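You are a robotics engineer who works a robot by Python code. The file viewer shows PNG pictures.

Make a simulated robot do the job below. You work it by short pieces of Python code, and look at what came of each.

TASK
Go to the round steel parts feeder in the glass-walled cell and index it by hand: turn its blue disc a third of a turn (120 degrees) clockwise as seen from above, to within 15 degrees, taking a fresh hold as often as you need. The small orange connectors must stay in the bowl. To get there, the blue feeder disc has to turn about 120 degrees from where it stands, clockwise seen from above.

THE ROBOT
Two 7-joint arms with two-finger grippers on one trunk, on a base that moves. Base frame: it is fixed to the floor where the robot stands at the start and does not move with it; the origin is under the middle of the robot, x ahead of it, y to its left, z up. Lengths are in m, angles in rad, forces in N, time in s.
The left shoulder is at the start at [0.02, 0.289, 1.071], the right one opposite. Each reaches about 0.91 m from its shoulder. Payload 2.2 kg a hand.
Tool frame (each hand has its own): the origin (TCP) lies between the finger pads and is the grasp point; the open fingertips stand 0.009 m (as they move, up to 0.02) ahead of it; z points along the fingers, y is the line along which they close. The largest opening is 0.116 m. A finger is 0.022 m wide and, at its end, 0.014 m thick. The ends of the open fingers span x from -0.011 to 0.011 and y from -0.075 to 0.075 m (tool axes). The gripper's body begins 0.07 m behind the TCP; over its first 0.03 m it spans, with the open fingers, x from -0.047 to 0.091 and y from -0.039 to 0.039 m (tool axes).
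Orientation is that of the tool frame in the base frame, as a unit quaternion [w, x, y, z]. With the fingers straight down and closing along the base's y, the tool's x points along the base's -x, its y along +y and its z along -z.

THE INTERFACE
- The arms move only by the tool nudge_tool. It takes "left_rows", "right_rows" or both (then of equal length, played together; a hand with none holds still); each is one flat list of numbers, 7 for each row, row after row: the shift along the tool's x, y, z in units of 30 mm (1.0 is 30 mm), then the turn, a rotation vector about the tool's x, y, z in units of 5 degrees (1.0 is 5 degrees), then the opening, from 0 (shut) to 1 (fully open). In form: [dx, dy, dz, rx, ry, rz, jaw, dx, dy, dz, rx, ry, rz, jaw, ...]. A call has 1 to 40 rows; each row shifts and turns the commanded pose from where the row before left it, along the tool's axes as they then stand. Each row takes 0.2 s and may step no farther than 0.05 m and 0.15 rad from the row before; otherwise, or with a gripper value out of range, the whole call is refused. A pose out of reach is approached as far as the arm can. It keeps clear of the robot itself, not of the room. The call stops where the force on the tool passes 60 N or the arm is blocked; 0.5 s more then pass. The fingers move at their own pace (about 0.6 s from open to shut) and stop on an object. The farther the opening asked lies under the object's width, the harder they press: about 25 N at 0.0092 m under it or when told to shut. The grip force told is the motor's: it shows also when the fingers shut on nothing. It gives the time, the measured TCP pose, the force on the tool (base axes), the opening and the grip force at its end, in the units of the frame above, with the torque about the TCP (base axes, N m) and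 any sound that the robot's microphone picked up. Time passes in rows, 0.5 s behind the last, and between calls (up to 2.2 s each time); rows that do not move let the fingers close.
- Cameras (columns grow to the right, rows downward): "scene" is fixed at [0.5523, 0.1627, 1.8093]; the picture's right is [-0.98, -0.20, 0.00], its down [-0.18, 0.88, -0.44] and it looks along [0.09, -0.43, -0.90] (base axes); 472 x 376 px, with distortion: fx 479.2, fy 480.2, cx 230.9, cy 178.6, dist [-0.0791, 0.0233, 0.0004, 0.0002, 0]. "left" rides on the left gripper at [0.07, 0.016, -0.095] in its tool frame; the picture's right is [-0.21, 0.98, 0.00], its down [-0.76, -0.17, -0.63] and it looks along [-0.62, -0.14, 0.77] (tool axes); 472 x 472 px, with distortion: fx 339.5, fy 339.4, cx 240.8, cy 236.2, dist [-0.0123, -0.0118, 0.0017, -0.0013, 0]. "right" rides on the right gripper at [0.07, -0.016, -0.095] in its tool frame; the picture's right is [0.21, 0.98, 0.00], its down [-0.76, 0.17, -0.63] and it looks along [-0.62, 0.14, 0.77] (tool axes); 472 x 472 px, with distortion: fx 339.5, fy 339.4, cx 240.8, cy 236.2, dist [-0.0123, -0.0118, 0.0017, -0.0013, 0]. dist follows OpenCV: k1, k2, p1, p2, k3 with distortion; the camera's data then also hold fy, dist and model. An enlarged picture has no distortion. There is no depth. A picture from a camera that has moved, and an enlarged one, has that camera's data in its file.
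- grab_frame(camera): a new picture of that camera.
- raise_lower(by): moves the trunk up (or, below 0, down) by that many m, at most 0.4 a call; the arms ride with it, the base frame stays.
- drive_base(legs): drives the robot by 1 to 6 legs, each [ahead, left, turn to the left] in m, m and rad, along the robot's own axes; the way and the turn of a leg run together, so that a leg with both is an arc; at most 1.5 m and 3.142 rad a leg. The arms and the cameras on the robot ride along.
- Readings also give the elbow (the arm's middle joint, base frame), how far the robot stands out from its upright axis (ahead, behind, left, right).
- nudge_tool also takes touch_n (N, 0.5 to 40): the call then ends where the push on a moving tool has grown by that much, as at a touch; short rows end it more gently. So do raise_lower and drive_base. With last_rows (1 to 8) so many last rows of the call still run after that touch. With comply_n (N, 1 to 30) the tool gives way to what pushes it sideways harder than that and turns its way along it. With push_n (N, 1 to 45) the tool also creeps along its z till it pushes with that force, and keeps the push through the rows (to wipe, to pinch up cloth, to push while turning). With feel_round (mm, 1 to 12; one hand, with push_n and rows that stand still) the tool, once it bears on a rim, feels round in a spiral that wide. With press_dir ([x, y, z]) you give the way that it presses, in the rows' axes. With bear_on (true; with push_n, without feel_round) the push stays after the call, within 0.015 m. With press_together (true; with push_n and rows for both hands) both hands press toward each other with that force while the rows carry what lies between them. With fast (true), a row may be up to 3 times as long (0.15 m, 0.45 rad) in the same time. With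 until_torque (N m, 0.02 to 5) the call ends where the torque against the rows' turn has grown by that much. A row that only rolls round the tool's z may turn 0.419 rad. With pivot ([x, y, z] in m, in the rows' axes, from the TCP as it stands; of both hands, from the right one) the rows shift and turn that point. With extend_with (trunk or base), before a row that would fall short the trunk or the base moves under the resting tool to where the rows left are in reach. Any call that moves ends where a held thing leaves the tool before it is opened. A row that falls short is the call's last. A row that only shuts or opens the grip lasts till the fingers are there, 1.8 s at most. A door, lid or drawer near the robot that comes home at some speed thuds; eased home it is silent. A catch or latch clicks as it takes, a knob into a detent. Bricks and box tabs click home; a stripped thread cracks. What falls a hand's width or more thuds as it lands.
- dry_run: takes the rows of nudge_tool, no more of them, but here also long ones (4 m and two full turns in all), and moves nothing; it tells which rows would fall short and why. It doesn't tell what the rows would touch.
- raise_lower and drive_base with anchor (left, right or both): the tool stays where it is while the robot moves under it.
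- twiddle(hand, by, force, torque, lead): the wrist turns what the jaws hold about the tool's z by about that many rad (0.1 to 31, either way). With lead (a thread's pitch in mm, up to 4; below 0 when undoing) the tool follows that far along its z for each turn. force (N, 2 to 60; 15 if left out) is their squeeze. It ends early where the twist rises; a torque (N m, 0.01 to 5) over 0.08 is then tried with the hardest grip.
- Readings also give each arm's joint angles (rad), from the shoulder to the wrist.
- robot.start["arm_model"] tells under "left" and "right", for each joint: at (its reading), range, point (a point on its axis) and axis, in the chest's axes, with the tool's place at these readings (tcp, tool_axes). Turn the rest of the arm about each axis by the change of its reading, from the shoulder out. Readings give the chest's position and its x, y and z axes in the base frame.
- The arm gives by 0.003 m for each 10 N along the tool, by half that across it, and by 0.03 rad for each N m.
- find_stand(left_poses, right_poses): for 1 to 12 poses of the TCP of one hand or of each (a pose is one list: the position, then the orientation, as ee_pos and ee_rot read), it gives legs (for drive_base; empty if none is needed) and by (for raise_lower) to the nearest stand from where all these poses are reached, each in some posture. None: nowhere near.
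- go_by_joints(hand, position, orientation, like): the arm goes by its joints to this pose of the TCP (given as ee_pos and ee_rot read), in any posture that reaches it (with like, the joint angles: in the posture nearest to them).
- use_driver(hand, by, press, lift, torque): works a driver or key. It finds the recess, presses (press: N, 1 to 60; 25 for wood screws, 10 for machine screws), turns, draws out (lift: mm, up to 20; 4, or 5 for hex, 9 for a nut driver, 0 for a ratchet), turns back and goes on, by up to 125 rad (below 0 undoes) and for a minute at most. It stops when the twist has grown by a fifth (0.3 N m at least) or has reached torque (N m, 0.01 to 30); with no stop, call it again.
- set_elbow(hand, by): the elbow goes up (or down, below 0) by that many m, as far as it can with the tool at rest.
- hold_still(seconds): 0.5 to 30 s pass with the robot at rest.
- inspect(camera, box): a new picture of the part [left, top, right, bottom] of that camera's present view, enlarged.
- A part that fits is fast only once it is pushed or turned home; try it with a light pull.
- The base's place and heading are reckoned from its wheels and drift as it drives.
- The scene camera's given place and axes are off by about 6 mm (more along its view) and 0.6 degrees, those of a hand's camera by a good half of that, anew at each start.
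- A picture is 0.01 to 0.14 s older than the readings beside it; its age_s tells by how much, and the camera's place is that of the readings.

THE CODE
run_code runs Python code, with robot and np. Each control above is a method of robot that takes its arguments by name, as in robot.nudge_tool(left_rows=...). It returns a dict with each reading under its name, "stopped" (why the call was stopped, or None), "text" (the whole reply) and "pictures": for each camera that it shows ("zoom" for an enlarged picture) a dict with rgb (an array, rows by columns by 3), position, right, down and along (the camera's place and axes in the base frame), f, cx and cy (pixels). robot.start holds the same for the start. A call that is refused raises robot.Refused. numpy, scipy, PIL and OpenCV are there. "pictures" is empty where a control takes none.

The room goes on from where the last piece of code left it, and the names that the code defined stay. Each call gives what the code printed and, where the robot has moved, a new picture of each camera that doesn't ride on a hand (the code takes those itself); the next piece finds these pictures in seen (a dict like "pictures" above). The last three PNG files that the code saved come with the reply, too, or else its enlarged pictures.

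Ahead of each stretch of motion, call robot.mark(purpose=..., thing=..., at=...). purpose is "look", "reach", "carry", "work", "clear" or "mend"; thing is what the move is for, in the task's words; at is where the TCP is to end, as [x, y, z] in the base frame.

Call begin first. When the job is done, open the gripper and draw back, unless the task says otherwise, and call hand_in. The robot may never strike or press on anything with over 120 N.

Request:
begin()

```text
The code runs in /workdir/runs/start0.
time: 0.0
left_ee_pos: [0.5104, 0.1674, 1.2139]
left_ee_rot: [0.0, 0.0, 1.0, 0.001]
left_contact_force: [-0.4, -1.0, 0.1]
left_ft_torque: [-0.02, 0.0, -0.01]
left_opening: 0.1146
left_grasp_force: 0.0
left_joint angles: [2.766, -0.073, 0.253, 1.199, -0.026, -1.559, 0.262]
left_elbow: [0.1815, 0.2542, 1.3961]
right_ee_pos: [0.4141, -0.2322, 1.2095]
right_ee_rot: [0.001, 0.001, 1.0, -0.001]
right_contact_force: [-0.1, -0.8, -0.5]
right_ft_torque: [-0.01, 0.01, 0.0]
right_opening: 0.1143
right_grasp_force: 0.2
right_joint angles: [2.967, 0.304, 0.503, 1.632, -0.351, -1.503, 0.499]
right_elbow: [0.1069, -0.3833, 1.4094]
trunk travel left (down, up): [-0.214, 0.276]
robot x, y, heading: [0.0029, -0.001, -0.002]
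stands out: [0.558, 0.274, 0.349, 0.461]
chest position: [0.0038, -0.0004, 1.0695]
chest axes: [[1.0, 0.0, -0.0033], [0.0, 1.0, 0.0008], [0.0033, -0.0008, 1.0]]
at 0 s; pictures: scene
```

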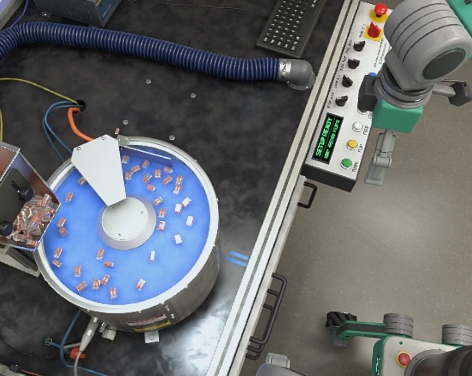

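```python
from PIL import Image
import os
print(robot.start.keys())
print(robot.start['arm_model'])
def sv(p,name,s=2):
    im=Image.fromarray(p['rgb']); 
    if s!=1: im=im.resize((im.width*s,im.height*s),Image.LANCZOS)
    im.save(name)
S0=robot.grab_frame(camera='scene')['pictures']['scene']
L0=robot.grab_frame(camera='left')['pictures']['left']
R0=robot.grab_frame(camera='right')['pictures']['right']
print({k:v for k,v in S0.items() if k!='rgb'})
print({k:v for k,v in L0.items() if k!='rgb'})
sv(S0,'s0.png');sv(L0,'l0.png');sv(R0,'r0.png')
```

```text
dict_keys(['stopped', 'text', 'time', 'left_ee_pos', 'left_ee_rot', 'left_contact_force', 'left_ft_torque', 'left_opening', 'left_grasp_force', 'left_joint angles', 'left_elbow', 'right_ee_pos', 'right_ee_rot', 'right_contact_force', 'right_ft_torque', 'right_opening', 'right_grasp_force', 'right_joint angles', 'right_elbow', 'trunk travel left (down, up)', 'robot x, y, heading', 'stands out', 'chest position', 'chest axes', 'pictures', 'arm_model'])
{'left': {'at': [2.76635, -0.07383, 0.25255, 1.19869, -0.02601, -1.55928, 0.26197], 'range': [[-1.15192, 2.96706], [-0.40143, 2.56563], [-2.56563, 2.56563], [0.03491, 2.51327], [-2.86234, 2.86234], [-2.00713, 2.00713], [-3.00197, 3.00197]], 'point': [[0.0165, 0.2165, 0.0009], [0.0165, 0.2895, 0.0009], [0.0561, 0.2815, 0.1023], [0.1764, 0.2551, 0.3275], [0.2807, 0.228, 0.3582], [0.5014, 0.1688, 0.3568], [0.5017, 0.1688, 0.3018]], 'axis': [[0.0, -1.0, 0.0008], [-0.9316, 0.0003, 0.3634], [-0.3625, 0.073, -0.9291], [0.2587, 0.9656, -0.0251], [-0.9659, 0.2589, 0.0058], [-0.2589, -0.9659, -0.0009], [-0.0057, 0.0006, 1.0]], 'slides': [False, False, False, False, False, False, False], 'tcp': [0.5025, 0.1687, 0.1492], 'tool_axes': [[-1.0, 0.0, -0.0057], [0.0, 1.0, -0.0006], [0.0057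, -0.0006, -1.0]]}, 'right': {'at': [2.96776, 0.30421, 0.503, 1.63171, -0.35099, -1.5022, 0.49882], 'range': [[-1.15192, 2.96706], [-0.40143, 2.56563], [-2.56563, 2.56563], [0.03491, 2.51327], [-2.86234, 2.86234], [-2.00713, 2.00713], [-3.00197, 3.00197]], 'point': [[0.0165, -0.2148, 0.0013], [0.0165, -0.2877, 0.0013], [0.0342, -0.3203, 0.104], [0.1032, -0.3821, 0.3434], [0.2042, -0.3393, 0.3659], [0.4044, -0.2302, 0.3513], [0.4047, -0.2303, 0.2963]], 'axis': [[0.0, -1.0, 0.0008], [0.9855, -0.0001, -0.1697], [0.1619, -0.2989, 0.9405], [-0.4305, 0.8362, 0.3398], [0.8765, 0.4772, -0.0639], [0.4784, -0.8781, 0.0035], [0.0058, -0.0009, -1.0]], 'slides': [False, False, False, False, False, False, False], 'tcp': [0.4056, -0.2304, 0.1437], 'tool_axes': [[-1.0, 0.0001, -0.0058], [0.0001, 1.0, -0.0009], [0.0058, -0.0009, -1.0]]}}
{'position': array([0.5523, 0.1627, 1.8093]), 'right': array([-0.9803, -0.1973,  0.    ]), 'down': array([-0.1775,  0.8817, -0.4372]), 'along': array([ 0.0863, -0.4286, -0.8993]), 'f': 479.2, 'cx': 230.9, 'cy': 178.6, 'fy': 480.2, 'dist': array([-0.0791,  0.0233,  0.0004,  0.0002,  0.    ]), 'model': 'radial', 'age_s': 0.065}
{'position': array([0.44  , 0.1824, 1.3099]), 'right': array([0.2141, 0.9768, 0.0016]), 'down': array([ 0.7559, -0.1667,  0.6331]), 'along': array([ 0.6187, -0.1344, -0.774 ]), 'f': 339.5, 'cx': 240.8, 'cy': 236.2, 'fy': 339.4, 'dist': array([-0.0123, -0.0118,  0.0017, -0.0013,  0.    ]), 'model': 'radial', 'age_s': 0.04}
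at 0 s; pictures: s0.png, l0.png, r0.png
```

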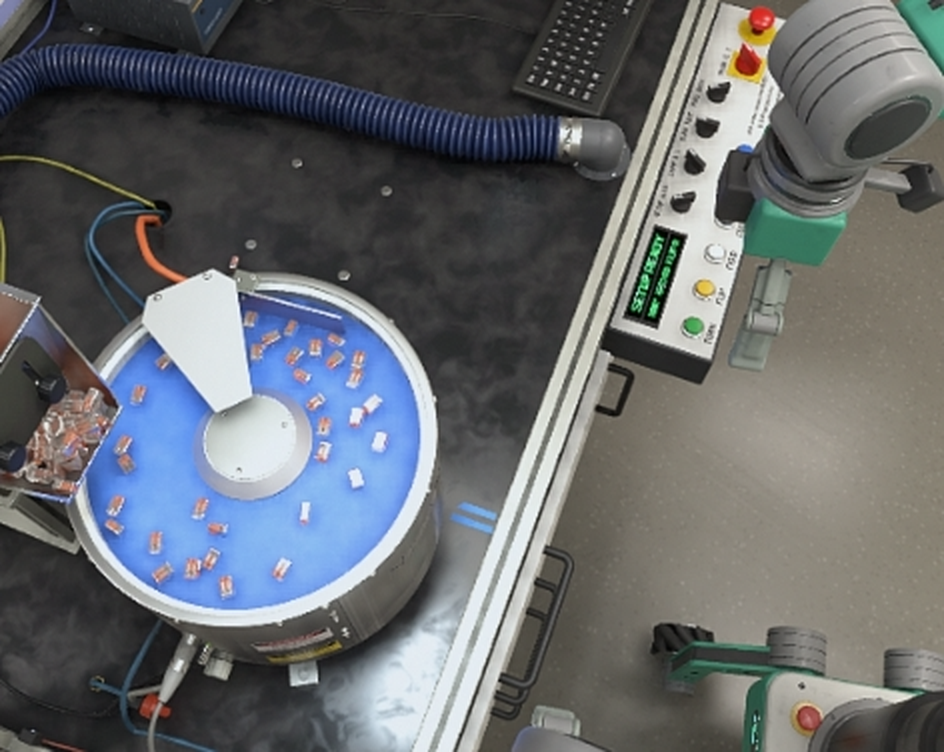

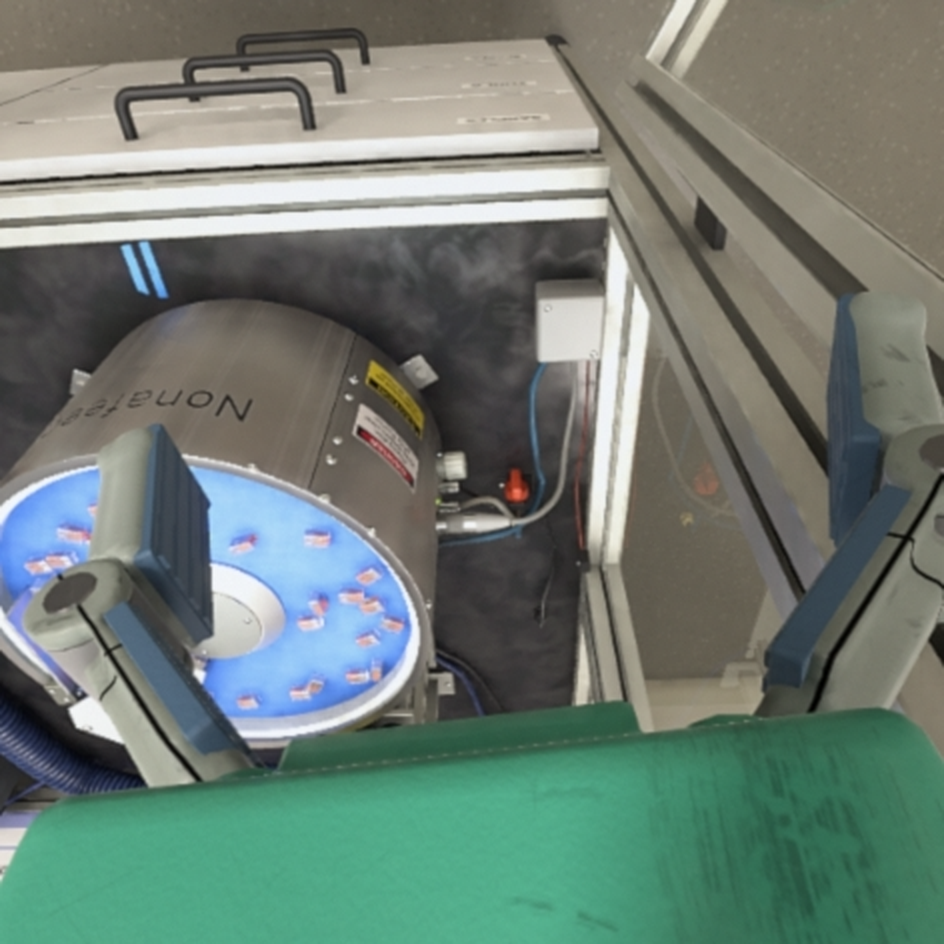

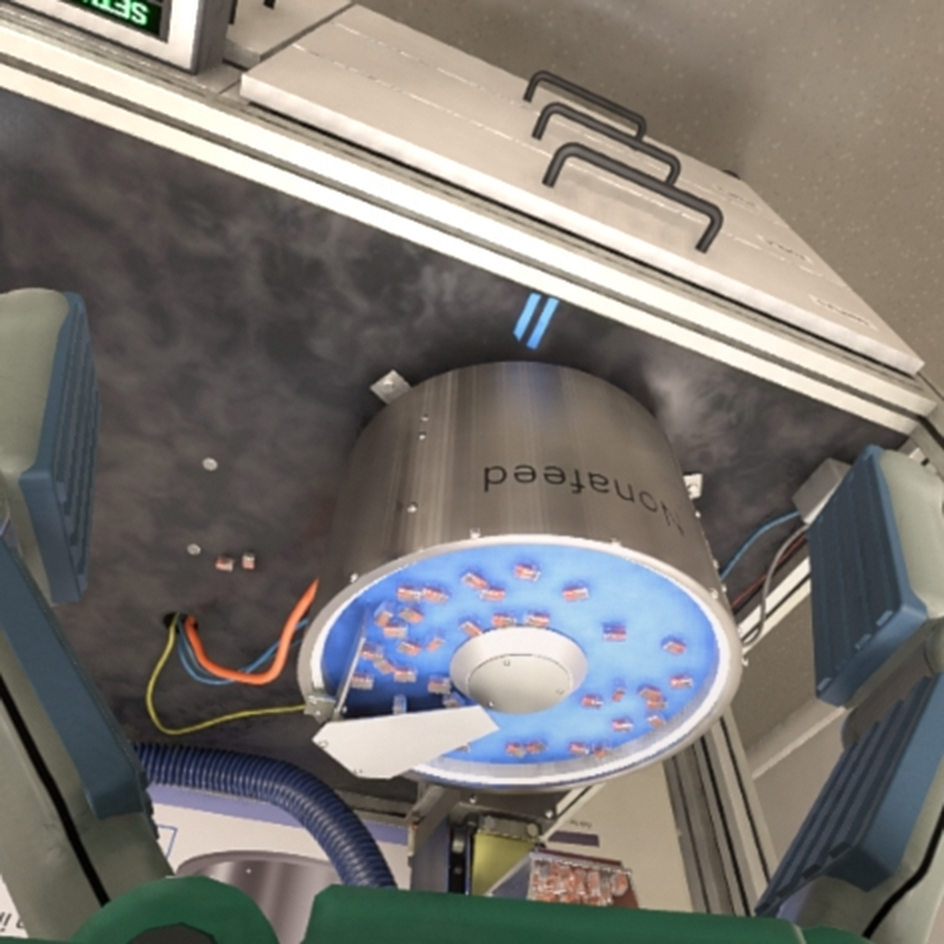

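```python
ZS=robot.inspect(camera='scene',box=[30,125,230,325])['pictures']['zoom']
ZR=robot.inspect(camera='right',box=[145,220,375,450])['pictures']['zoom']
ZL=robot.inspect(camera='left',box=[0,190,220,410])['pictures']['zoom']
for z in (ZS,ZR,ZL): print(z['rgb'].shape,{k:v for k,v in z.items() if k!='rgb'})
sv(ZS,'zs.png');sv(ZR,'zr.png');sv(ZL,'zl.png')
```

```text
(376, 472, 3) {'position': array([0.5523, 0.1627, 1.8093]), 'right': array([-0.9803, -0.1973,  0.    ]), 'down': array([-0.1775,  0.8817, -0.4372]), 'along': array([ 0.0863, -0.4286, -0.8993]), 'f': 886.8, 'cx': 426.5, 'cy': 100.4, 'age_s': 0.065}
(472, 472, 3) {'position': array([ 0.3439, -0.2481,  1.3049]), 'right': array([-0.2139,  0.9768,  0.0013]), 'down': array([0.7574, 0.165 , 0.6316]), 'along': array([ 0.6169,  0.1362, -0.7752]), 'f': 690.7, 'cx': 195.6, 'cy': 33.2, 'age_s': 0.037}
(472, 472, 3) {'position': array([0.44  , 0.1824, 1.3099]), 'right': array([0.2141, 0.9768, 0.0016]), 'down': array([ 0.7559, -0.1667,  0.6331]), 'along': array([ 0.6187, -0.1344, -0.774 ]), 'f': 718.8, 'cx': 515.8, 'cy': 99.5, 'age_s': 0.04}
at 0 s; pictures: zs.png, zr.png, zl.png
```

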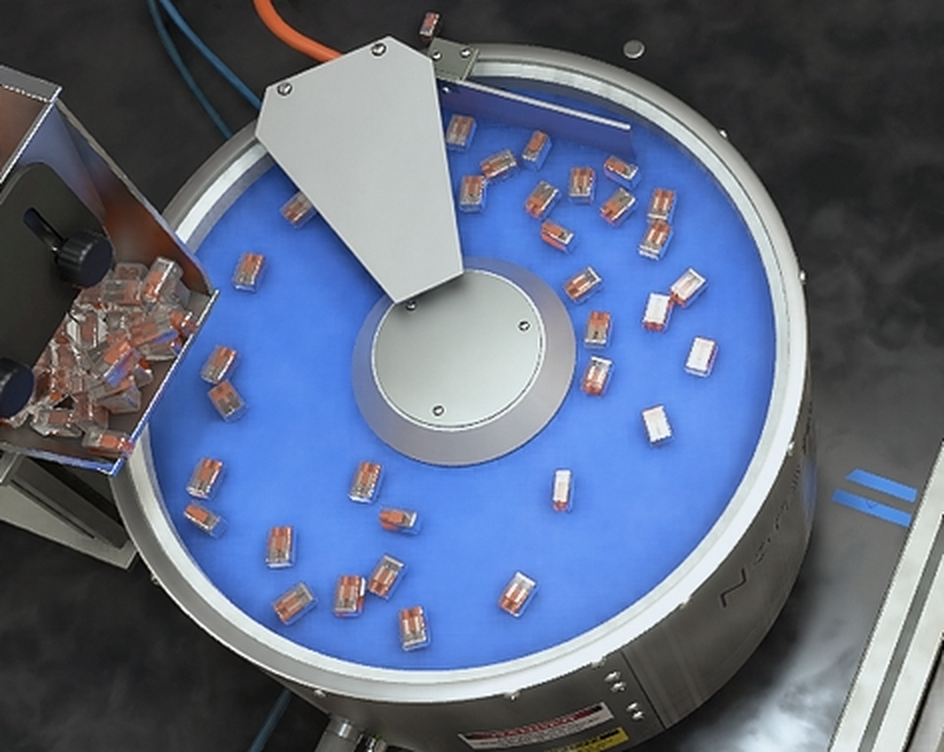

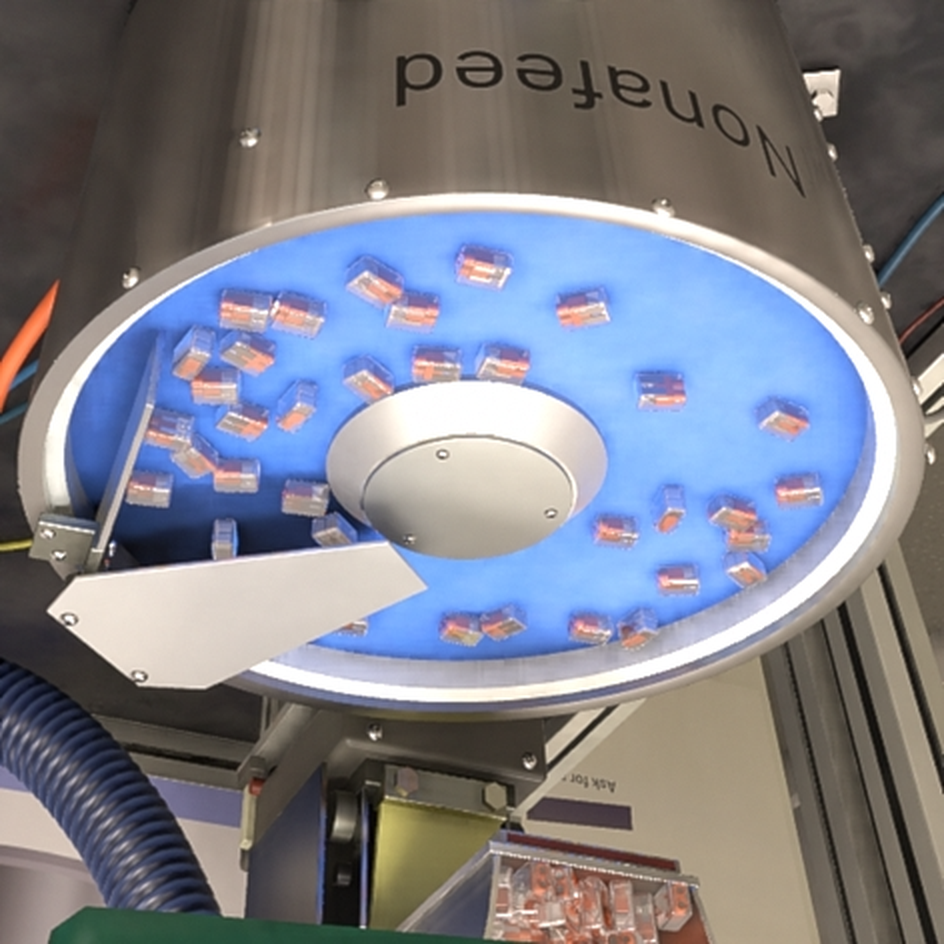

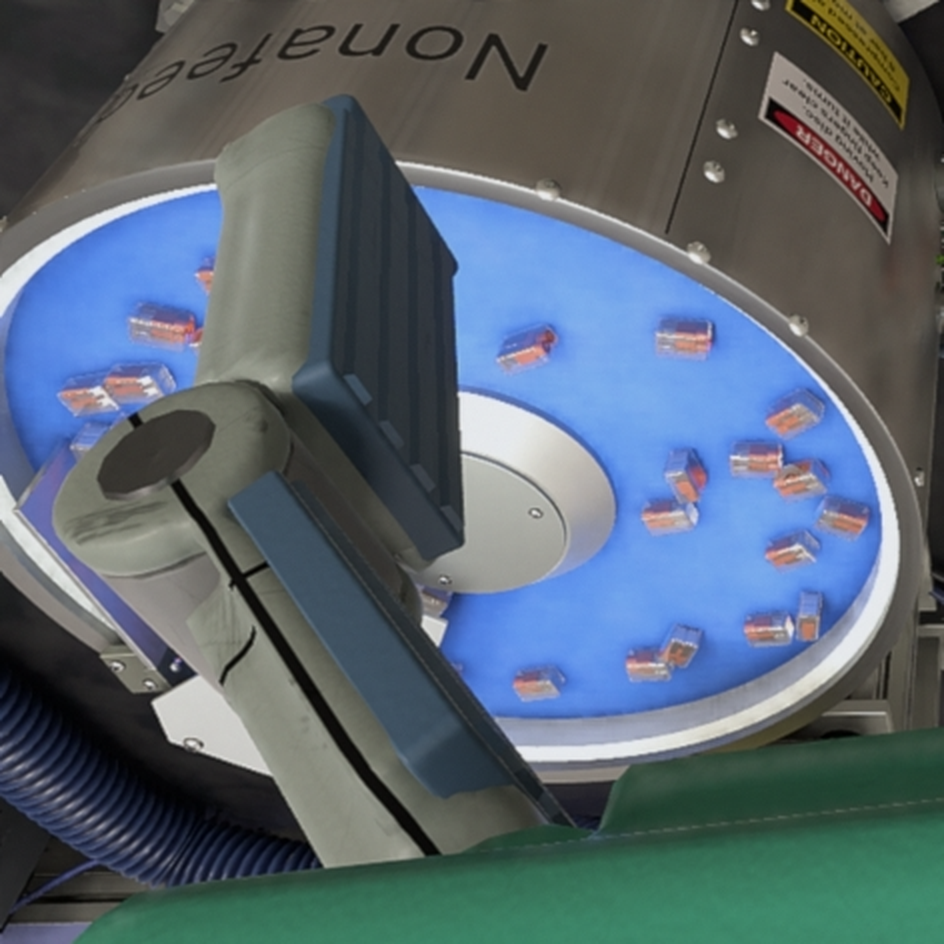

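```python
import cv2
np.set_printoptions(precision=4,suppress=True,linewidth=150)
def ray(p,u,v,s=2):
    u=(u+0.5)/s-0.5; v=(v+0.5)/s-0.5
    if 'dist' in p:
        K=np.array([[p['f'],0,p['cx']],[0,p.get('fy',p['f']),p['cy']],[0,0,1]])
        x,y=cv2.undistortPoints(np.array([[[u,v]]],float),K,np.array(p['dist']))[0,0]
    else: x=(u-p['cx'])/p['f']; y=(v-p['cy'])/p['f']
    d=np.array(p['along'])+x*np.array(p['right'])+y*np.array(p['down'])
    return np.array(p['position']),d/np.linalg.norm(d)
def tri(*rs):
    A=np.zeros((3,3));b=np.zeros(3)
    for o,d in rs:
        M=np.eye(3)-np.outer(d,d);A+=M;b+=M@o
    X=np.linalg.solve(A,b)
    return X,np.array([np.linalg.norm(np.cross(X-o,d)) for o,d in rs])
def onz(r,z):
    o,d=r; return o+d*(z-o[2])/d[2]
def proj(p,X,s=2):
    d=np.array(X)-p['position']; z=d@p['along']; x=d@p['right']/z;y=d@p['down']/z
    if 'dist' in p:
        k1,k2,p1,p2,k3=p['dist'];r2=x*x+y*y;c=1+k1*r2+k2*r2*r2
        x,y=x*c+2*p1*x*y+p2*(r2+2*x*x),y*c+p1*(r2+2*y*y)+2*p2*x*y
    return (np.array([x*p['f']+p['cx'],y*p.get('fy',p['f'])+p['cy']]).T+0.5)*s-0.5
print('A',tri(ray(ZS,524,325),ray(ZR,442,454)))
print('B',tri(ray(ZS,438,411),ray(ZR,551,513),ray(ZL,535,513)))
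print('B rl',tri(ray(ZR,551,513),ray(ZL,535,513)))
print('C',tri(ray(ZS,411,305),ray(ZR,408,540),ray(ZL,445,580)))
print('plate s1',tri(ray(ZS,378,48),ray(ZR,69,619),ray(ZL,193,744)))
print('plate s2',tri(ray(ZS,284,89),ray(ZR,139,677)))
print('plate tip1',tri(ray(ZS,463,272),ray(ZR,391,543)))
print('plate tip2',tri(ray(ZS,395,303),ray(ZR,427,588)))
print('conn1',tri(ray(ZS,562,489),ray(ZR,583,308),ray(ZL,527,347)))
print('conn1b',tri(ray(ZS,562,489),ray(ZR,660,389),ray(ZL,527,347)))
print('conn2',tri(ray(ZS,518,593),ray(ZR,783,417),ray(ZL,685,338)))
print('conn3',tri(ray(ZS,366,481),ray(ZR,616,530),ray(ZL,670,517)))
print('hopper corner',tri(ray(ZS,218,291),ray(ZR,493,846)),tri(ray(ZS,128,458),ray(ZR,697,880)))
```

```text
A (array([ 0.7798, -0.1311,  0.9863]), array([0.0014, 0.0014]))
B (array([ 0.8078, -0.0793,  0.9845]), array([0.0009, 0.0032, 0.0034]))
B rl (array([ 0.8069, -0.0797,  0.985 ]), array([0.0033, 0.0033]))
C (array([ 0.8386, -0.1308,  0.9838]), array([0.0009, 0.0041, 0.0037]))
plate s1 (array([ 0.8933, -0.2616,  1.0036]), array([0.0015, 0.0045, 0.0039]))
plate s2 (array([ 0.9331, -0.2277,  1.0076]), array([0.0029, 0.0029]))
plate tip1 (array([ 0.8111, -0.1446,  1.0074]), array([0.0012, 0.0012]))
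plate tip2 (array([ 0.8395, -0.123 ,  1.0069]), array([0.0019, 0.0019]))
conn1 (array([ 0.7552, -0.0731,  0.9329]), array([0.0084, 0.0076, 0.0113]))
conn1b (array([ 0.7404, -0.0555,  0.9711]), array([0.0009, 0.0022, 0.0029]))
conn2 (array([ 0.7474, -0.0023,  0.9709]), array([0.0008, 0.0019, 0.0025]))
conn3 (array([ 0.8355, -0.0416,  0.9708]), array([0.0008, 0.0024, 0.003 ]))
hopper corner (array([ 0.8921, -0.0864,  1.0807]), array([0.0014, 0.0014])) (array([ 0.8995, -0.0028,  1.0846]), array([0.0005, 0.0005]))
at 0 s; pictures: none, as the robot has not moved
```

```python
from PIL import ImageDraw
def plan(p,z,c=(0.8087,-0.1137),half=0.22,n=880):
    # x up, y left (seen from above)
    g=(np.arange(n)+0.5)/n*2*half-half
    Y,X=np.meshgrid(c[1]-g,c[0]-g)
    P=np.stack([X.ravel(),Y.ravel(),np.full(X.size,z)],1)
    uv=proj(p,P,1).astype(np.float32)
    return cv2.remap(p['rgb'],uv[:,0].reshape(n,n),uv[:,1].reshape(n,n),cv2.INTER_CUBIC)
def deco(im,half=0.22,n=880,rs=(0.05,0.1,0.15)):
    im=Image.fromarray(im);d=ImageDraw.Draw(im);k=n/2/half
    for r in rs: d.ellipse([n/2-r*k,n/2-r*k,n/2+r*k,n/2+r*k],outline='yellow')
    for a in range(0,360,30):
        x,y=np.cos(np.radians(a)),np.sin(np.radians(a))
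        d.line([n/2-y*k*0.17,n/2-x*k*0.17,n/2-y*k*0.19,n/2-x*k*0.19],fill='red');d.text([n/2-y*k*0.2,n/2-x*k*0.2],str(a),fill='red')
    return im
deco(plan(ZS,0.967)).save('p1.png'); deco(plan(ZR,0.967)).save('p2.png')
Z2=robot.inspect(camera='right',box=[215,295,305,385])['pictures']['zoom'];sv(Z2,'z2.png')
```

```text
at 0 s; pictures: p1.png, p2.png, z2.png
```

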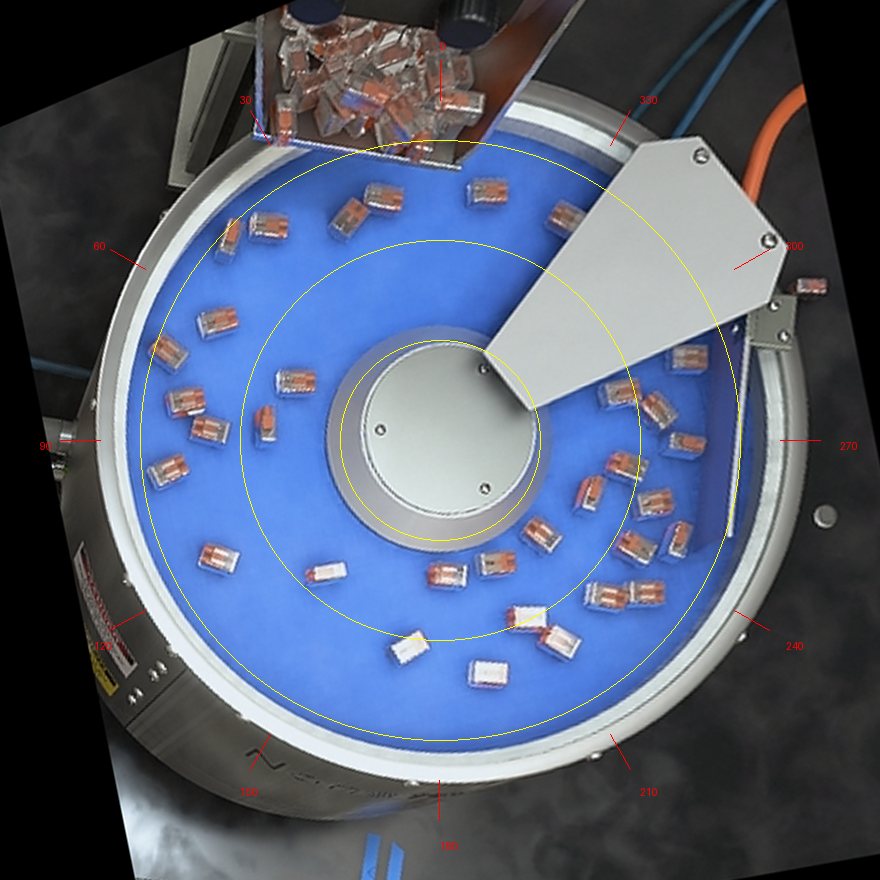

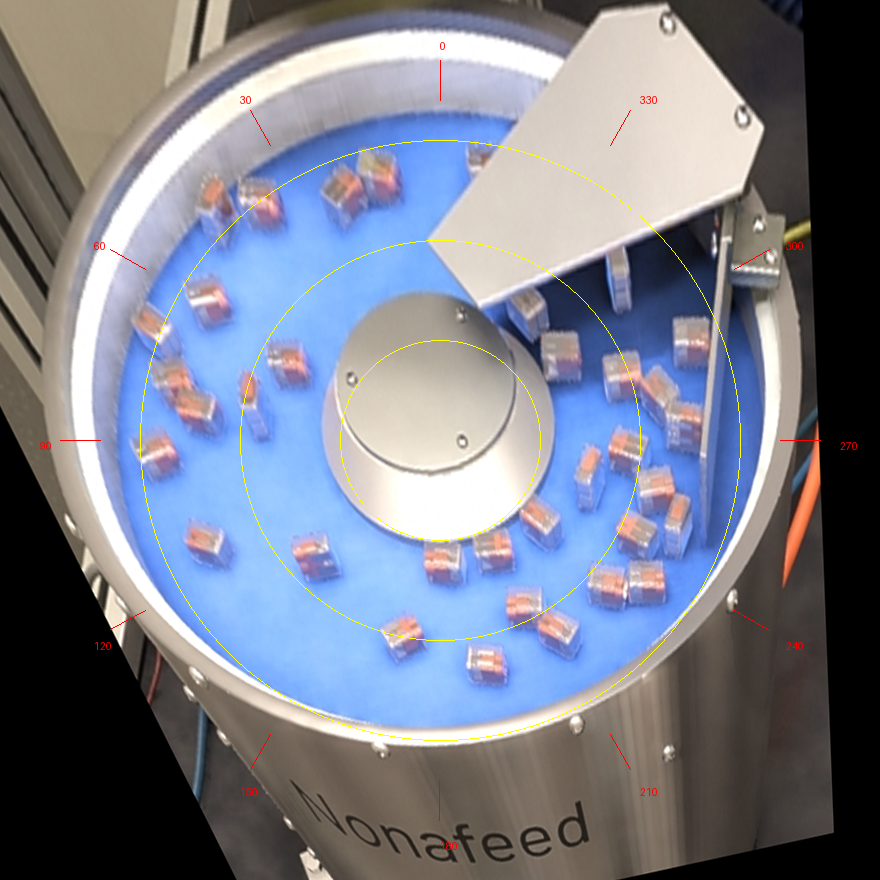

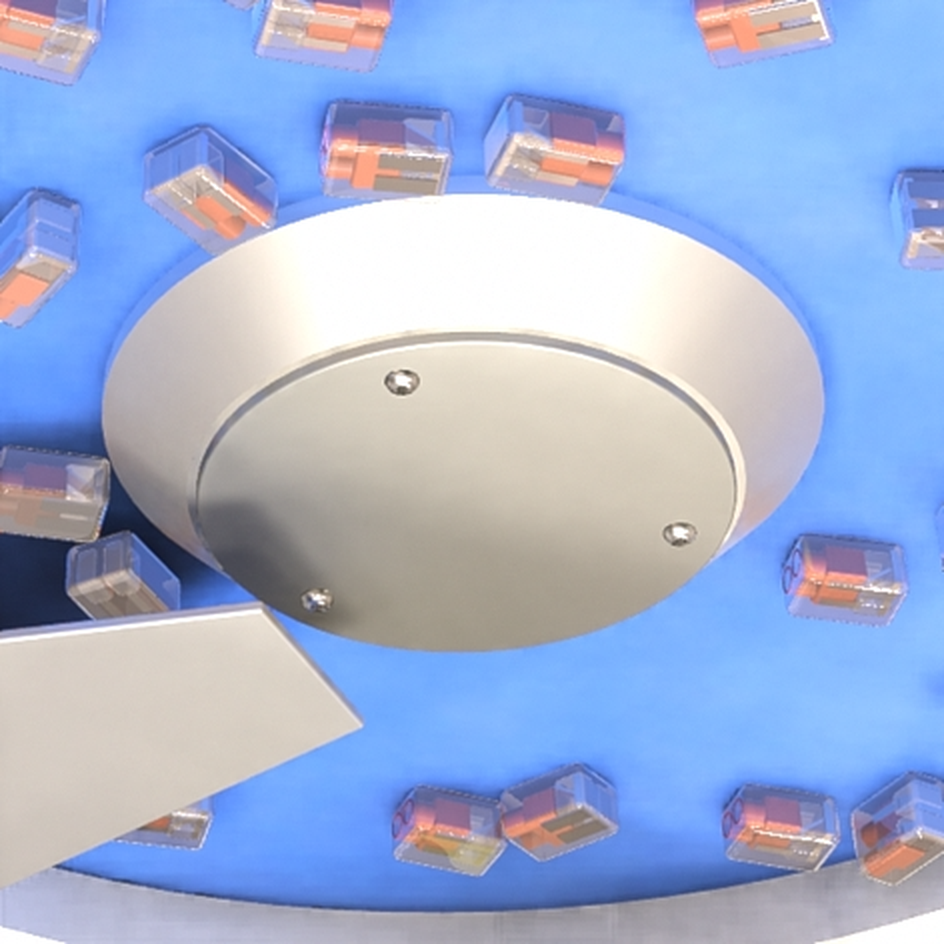

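```python
print('tape',tri(ray(S0,496,515),ray(R0,535,294),ray(L0,127,246)),tri(ray(S0,492,529),ray(R0,553,299),ray(L0,144,243)))
print('foot',tri(ray(S0,304,675),ray(L0,421,372),ray(R0,692,486)))
print('washer',tri(ray(S0,386,190),ray(R0,210,464)),tri(ray(S0,297,162),ray(R0,194,549)))
zt=tri(ray(S0,386,190),ray(R0,210,464))[0][2]
for nm,p,uv in [('L inner corner',L0,(607,217)),('L inner edge',L0,(0,248)),('L outer edge',L0,(607,165)),('L outer edge',L0,(0,195)),('R inner',R0,(0,92)),('R inner',R0,(900,435)),('S',S0,(412,750)),('S',S0,(690,0)),('panel',S0,(712,362)),('panel',S0,(608,325)),('panel',S0,(722,5)),('left wall',L0,(588,560))]:
    print(nm,onz(ray(p,*uv),zt))
print('drawer corner',tri(ray(L0,598,148),ray(R0,921,371)))
print('handle1',tri(ray(L0,122,95),ray(R0,562,150)),tri(ray(L0,303,85),ray(R0,718,211)),tri(ray(S0,568,555),ray(R0,562,150)))
print('wheel',onz(ray(S0,655,640),0.06),onz(ray(S0,672,655),0.15),onz(ray(S0,750,700),0.3))
print('rim bolts',tri(ray(ZR,377,189),ray(ZS,793,447)),tri(ray(ZR,662,206),ray(ZS,686,603)))
sv(robot.inspect(camera='scene',box=[236,188,472,376])['pictures']['zoom'],'a.png')
sv(robot.inspect(camera='left',box=[236,0,472,236])['pictures']['zoom'],'b.png')
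sv(robot.inspect(camera='scene',box=[0,120,120,290])['pictures']['zoom'],'c.png')
```

```text
tape (array([ 0.5781, -0.1504,  0.7567]), array([0.0025, 0.0015, 0.0029])) (array([ 0.5791, -0.134 ,  0.7575]), array([0.0016, 0.0016, 0.0024]))
foot (array([0.7411, 0.0612, 0.7712]), array([0.001 , 0.0015, 0.0015]))
washer (array([ 0.7476, -0.4224,  0.8919]), array([0.0428, 0.0428])) (array([ 0.8637, -0.4453,  0.8821]), array([0.0437, 0.0437]))
L inner corner [0.5934 0.2275 0.8919]
L inner edge [ 0.5292 -0.1473  0.8919]
L outer edge [0.5632 0.2307 0.8919]
L outer edge [ 0.5004 -0.1264  0.8919]
R inner [ 0.4662 -0.4891  0.8919]
R inner [0.5686 0.1258 0.8919]
S [0.6075 0.1174 0.8919]
S [ 0.4485 -0.8495  0.8919]
panel [ 0.378  -0.3222  0.8919]
panel [ 0.4932 -0.3443  0.8919]
panel [ 0.406  -0.8495  0.8919]
left wall [0.8922 0.1804 0.8919]
drawer corner (array([0.5887, 0.2445, 0.7329]), array([0.0069, 0.0069]))
handle1 (array([ 0.4834, -0.1438,  0.6542]), array([0.0013, 0.0013])) (array([0.5064, 0.0136, 0.6582]), array([0.0056, 0.0056])) (array([ 0.4821, -0.1466,  0.6648]), array([0.0026, 0.0026]))
wheel [ 0.2712 -0.1893  0.06  ] [ 0.2544 -0.1518  0.15  ] [ 0.1569 -0.0791  0.3   ]
rim bolts (array([ 0.6595, -0.1459,  0.9407]), array([0.0409, 0.0409])) (array([ 0.6915, -0.0431,  0.9062]), array([0.0201, 0.0201]))
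at 0 s; pictures: a.png, b.png, c.png
```

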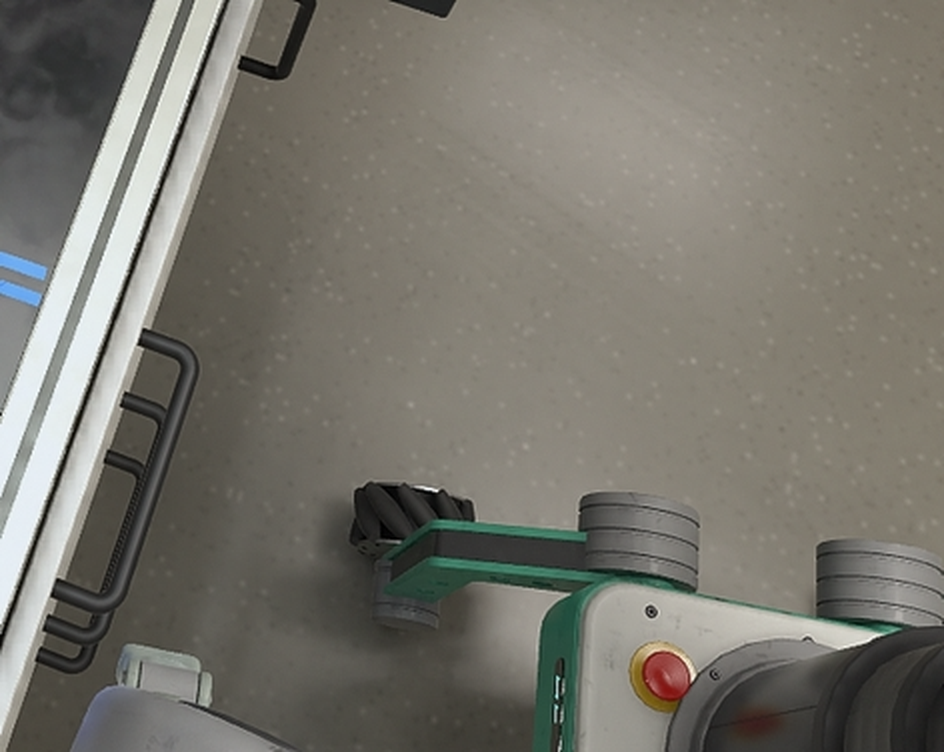

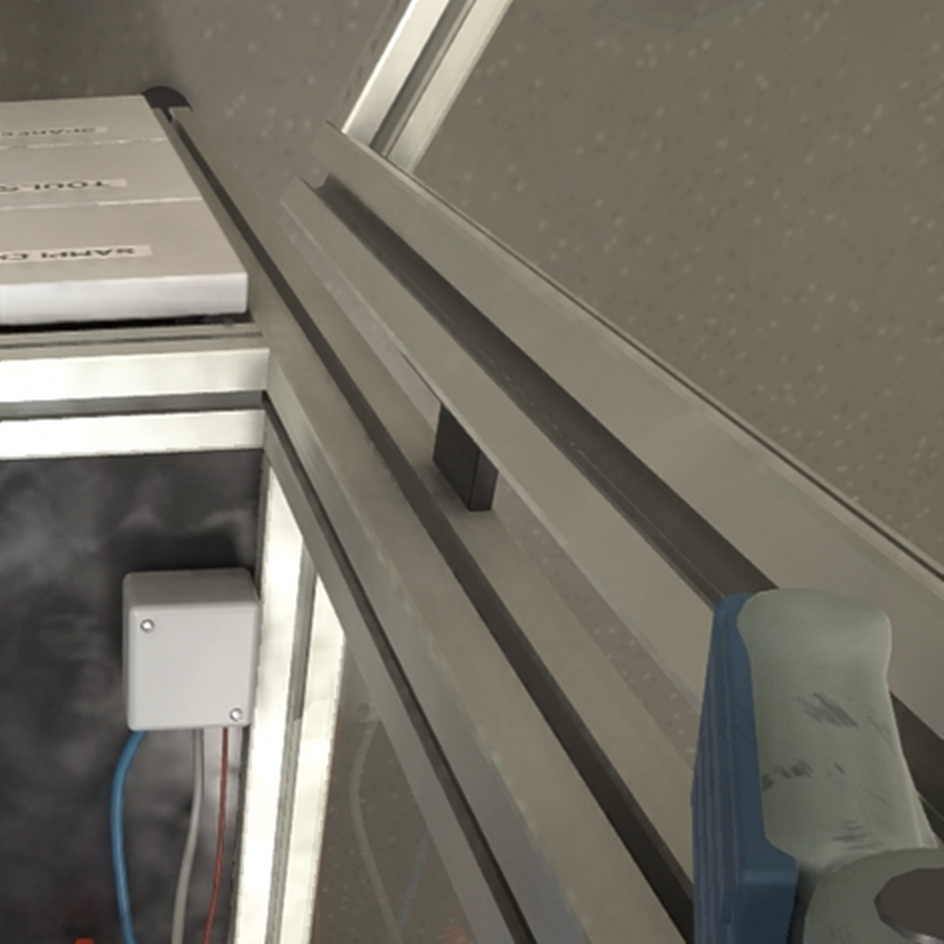

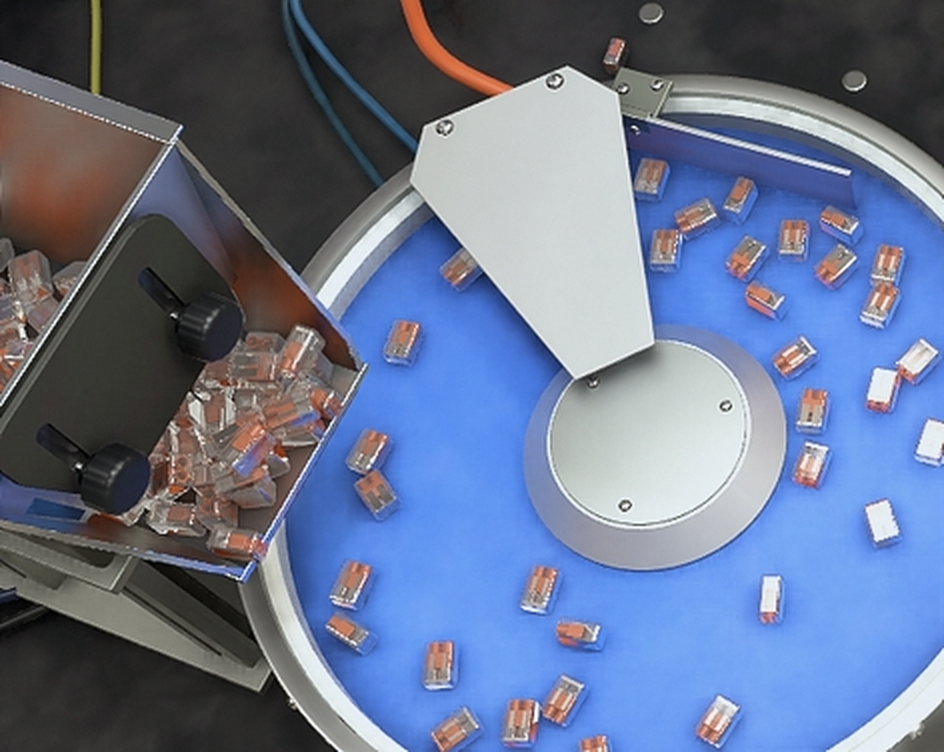

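```python
from scipy.spatial.transform import Rotation as Rot
from scipy.optimize import least_squares
def Rtool(ang):  # fingers down, tool x toward ang (deg)
    a=np.radians(ang); x=np.array([np.cos(a),np.sin(a),0]); z=np.array([0,0,-1.]); return np.column_stack([x,np.cross(z,x),z])
def q_of(R): q=Rot.from_matrix(R).as_quat(); return [q[3],q[0],q[1],q[2]]
def R_of(q): return Rot.from_quat([q[1],q[2],q[3],q[0]]).as_matrix()
C=np.array([0.8087,-0.1137])
poses=[[C[0]+0.142*np.cos(np.radians(a)),C[1]+0.142*np.sin(np.radians(a)),0.985]+q_of(Rtool(a)) for a in (201,171,141,111,81,71)]
print(robot.find_stand(left_poses=[[float(v) for v in p] for p in poses])['text'])
for nm,p,uv,z in [('L inner corner',L0,(607,217),.757),('L outer',L0,(607,165),.757),('L outer edge',L0,(0,195),.757),('S',S0,(412,750),.757),('S',S0,(690,0),.757),('panel',S0,(712,362),.76),('left wall',L0,(588,560),.757)]:
    print(nm,onz(ray(p,*uv),z))
M=robot.start['arm_model']['left']
def fk(q):
    T=np.eye(4);pts=[]
    for i in range(7):
        p=np.array(M['point'][i]);pts.append(T[:3,:3]@p+T[:3,3])
        R=Rot.from_rotvec(np.array(M['axis'][i])*(q[i]-M['at'][i])).as_matrix()
        D=np.eye(4);D[:3,:3]=R;D[:3,3]=p-R@p;T=T@D
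    return T[:3,:3]@M['tcp']+T[:3,3],T[:3,:3]@np.array(M['tool_axes']).T,pts
lo,hi=np.array(M['range']).T
def ik(p,R,q0):
    f=lambda q:(lambda r:np.r_[r[0]-p,0.3*Rot.from_matrix(r[1]@R.T).as_rotvec(),0.003*(q-q0)])(fk(q))
    s=least_squares(f,np.clip(q0,lo+1e-3,hi-1e-3),bounds=(lo,hi));return s.x,np.linalg.norm(s.fun[:6])
for b in [(0.115,-0.2,-0.174),(0.12,-0.15,-0.26)]:
    Rb=Rot.from_euler('z',b[2]).as_matrix();ch=np.array([b[0],b[1],1.0695]);q=np.array(M['at'])
    print(b)
    for p in poses:
        q,e=ik(Rb.T@(np.array(p[:3])-ch),Rb.T@R_of(p[3:]),q);print(q,round(e,4),Rb@fk(q)[2][3]+ch)
```

```text
legs: [[0.225, -0.15, 0.0], [0.0, 0.0, -0.262]]
by: 0.0
L inner corner [0.6428 0.2421 0.757 ]
L outer [0.6029 0.2463 0.757 ]
L outer edge [ 0.5199 -0.226   0.757 ]
S [0.6156 0.1107 0.757 ]
S [ 0.4333 -0.9983  0.757 ]
panel [ 0.353  -0.3919  0.76  ]
left wall [1.0381 0.1798 0.757 ]
(0.115, -0.2, -0.174)
[ 2.5128 -0.2672  0.1218  1.447   0.1636 -1.0404  0.7145] 0.0 [ 0.3908 -0.0556  1.336 ]
[ 2.5659 -0.0573  0.1777  1.6064 -0.0599 -0.963   0.2315] 0.0 [0.396  0.018  1.3589]
[ 2.5208  0.1448  0.203   1.5605 -0.2792 -1.0064 -0.2695] 0.0 [0.4199 0.0875 1.347 ]
[ 2.3779  0.2728  0.2779  1.3144 -0.4274 -1.1459 -0.8228] 0.0 [0.4579 0.125  1.3052]
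[ 2.1316  0.2585  0.3947  0.8539 -0.4803 -1.3602 -1.4385] 0.0001 [0.5061 0.1079 1.2357]
[ 2.0086  0.2084  0.436   0.6007 -0.4835 -1.4729 -1.6651] 0.0001 [0.5237 0.0855 1.1979]
(0.12, -0.15, -0.26)
[ 2.5283 -0.2907  0.1081  1.4667  0.2    -1.0357  0.7817] 0.0 [ 0.3999 -0.036   1.3376]
[ 2.5946 -0.0814  0.1697  1.6493 -0.0242 -0.9437  0.3043] 0.0 [0.4081 0.0371 1.3645]
[ 2.5649  0.1296  0.1866  1.6345 -0.255  -0.9705 -0.1854] 0.0 [0.4356 0.1085 1.3575]
[ 2.4411  0.2799  0.2493  1.4246 -0.4221 -1.0967 -0.7236] 0.0 [0.4752 0.1516 1.3206]
[ 2.2212  0.3027  0.3688  1.0305 -0.4951 -1.2865 -1.3193] 0.0001 [0.5218 0.144  1.2604]
[ 2.1238  0.275   0.4161  0.8439 -0.5062 -1.3701 -1.5295] 0.0 [0.5376 0.1283 1.2328]
at 0 s; pictures: scene
```

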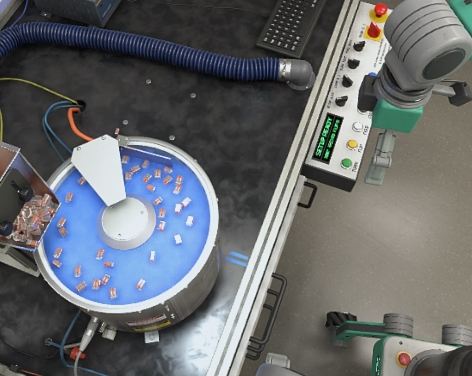

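```python
robot.mark(purpose='reach',thing='blue feeder disc',at=[0.657,-0.117,1.214])
r=robot.drive_base(legs=[[0.138,-0.155,-0.22]]);print(r['text'])
L1=robot.grab_frame(camera='left')['pictures']['left'];R1=robot.grab_frame(camera='right')['pictures']['right']
sv(L1,'l1.png');sv(R1,'r1.png')
```

```text
time: 2.2
left_ee_pos: [0.6563, -0.1173, 1.2135]
left_ee_rot: [0.0, 0.107, 0.994, 0.002]
left_contact_force: [0.2, 0.4, -0.6]
left_ft_torque: [0.01, 0.01, 0.0]
left_opening: 0.1146
left_grasp_force: 0.0
left_joint angles: [2.766, -0.075, 0.253, 1.197, -0.026, -1.56, 0.262]
left_elbow: [0.353, 0.039, 1.3958]
right_ee_pos: [0.4766, -0.4877, 1.2082]
right_ee_rot: [-0.001, 0.107, 0.994, 0.002]
right_contact_force: [-0.2, 0.4, -0.2]
right_ft_torque: [0.02, -0.01, -0.01]
right_opening: 0.1143
right_grasp_force: 0.1
right_joint angles: [2.967, 0.305, 0.503, 1.63, -0.351, -1.503, 0.497]
right_elbow: [0.1473, -0.5681, 1.411]
trunk travel left (down, up): [-0.214, 0.276]
robot x, y, heading: [0.1225, -0.1733, -0.222]
stands out: [0.558, 0.308, 0.349, 0.463]
chest position: [0.124, -0.173, 1.0692]
chest axes: [[0.9771, -0.2125, -0.0031], [0.2125, 0.9772, 0.0015], [0.0027, -0.0022, 1.0]]
at 2 s; pictures: scene, l1.png, r1.png
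```

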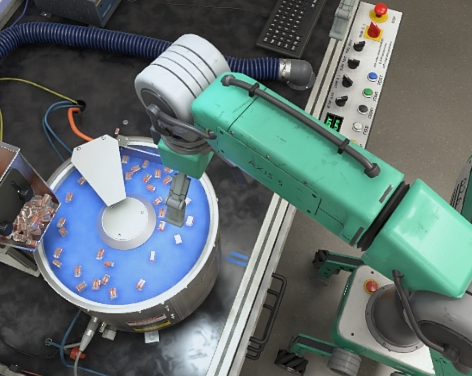

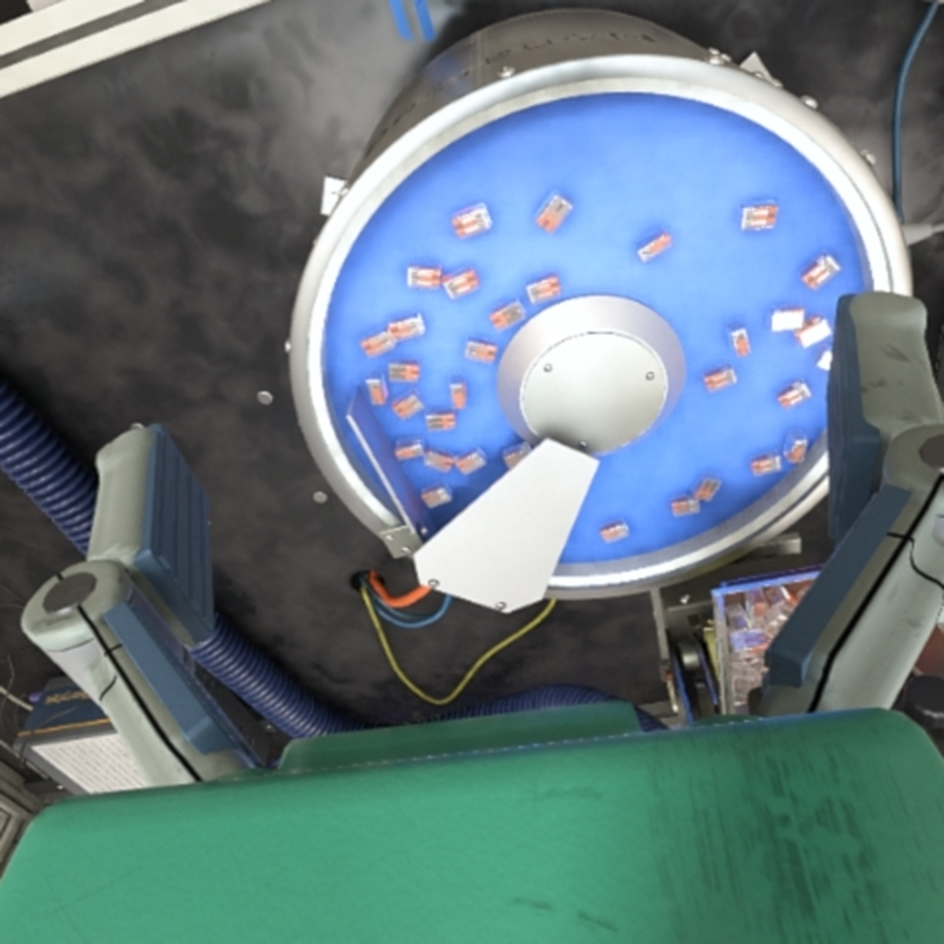

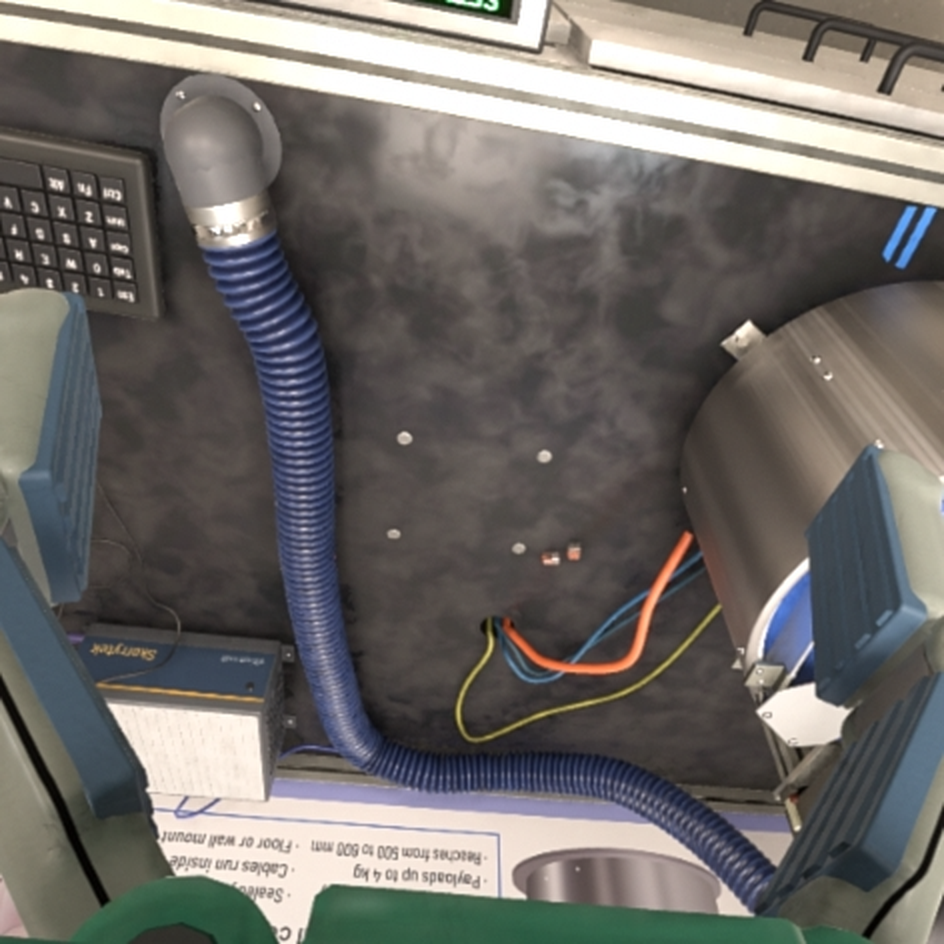

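```python
Z1=robot.inspect(camera='left',box=[140,10,460,330])['pictures']['zoom'];sv(Z1,'z1.png')
A=[onz(ray(L1,*uv),0.985) for uv in [(547,368),(650,376),(583,444)]];print(A,np.mean(A,0))
print([np.linalg.norm(A[i]-A[i-1]) for i in range(3)])
print(tri(ray(L1,650,376),ray(ZL,535,513)),tri(ray(L1,650,376),ray(ZR,551,513)),tri(ray(L1,650,376),ray(ZS,438,411)))
print('plate screw',tri(ray(L1,433,583),ray(R1,766,714)))
C1=np.mean(A,0)[:2]
deco(plan(Z1,0.967,c=C1),rs=(0.057,0.13,0.16)).save('p1.png')
```

```text
[array([ 0.7773, -0.1333,  0.985 ]), array([ 0.8057, -0.0834,  0.985 ]), array([ 0.8345, -0.1327,  0.985 ])] [ 0.8058 -0.1165  0.985 ]
[np.float64(0.05727854121950054), np.float64(0.057458038980700746), np.float64(0.05706104792606315)]
(array([ 0.8108, -0.0833,  0.9773]), array([0., 0.])) (array([ 0.7999, -0.0835,  0.9937]), array([0., 0.])) (array([ 0.8122, -0.0825,  0.9738]), array([0.0011, 0.0011]))
plate screw (array([ 0.8884, -0.2593,  1.0084]), array([0.0039, 0.0039]))
at 2 s; pictures: z1.png, p1.png
```

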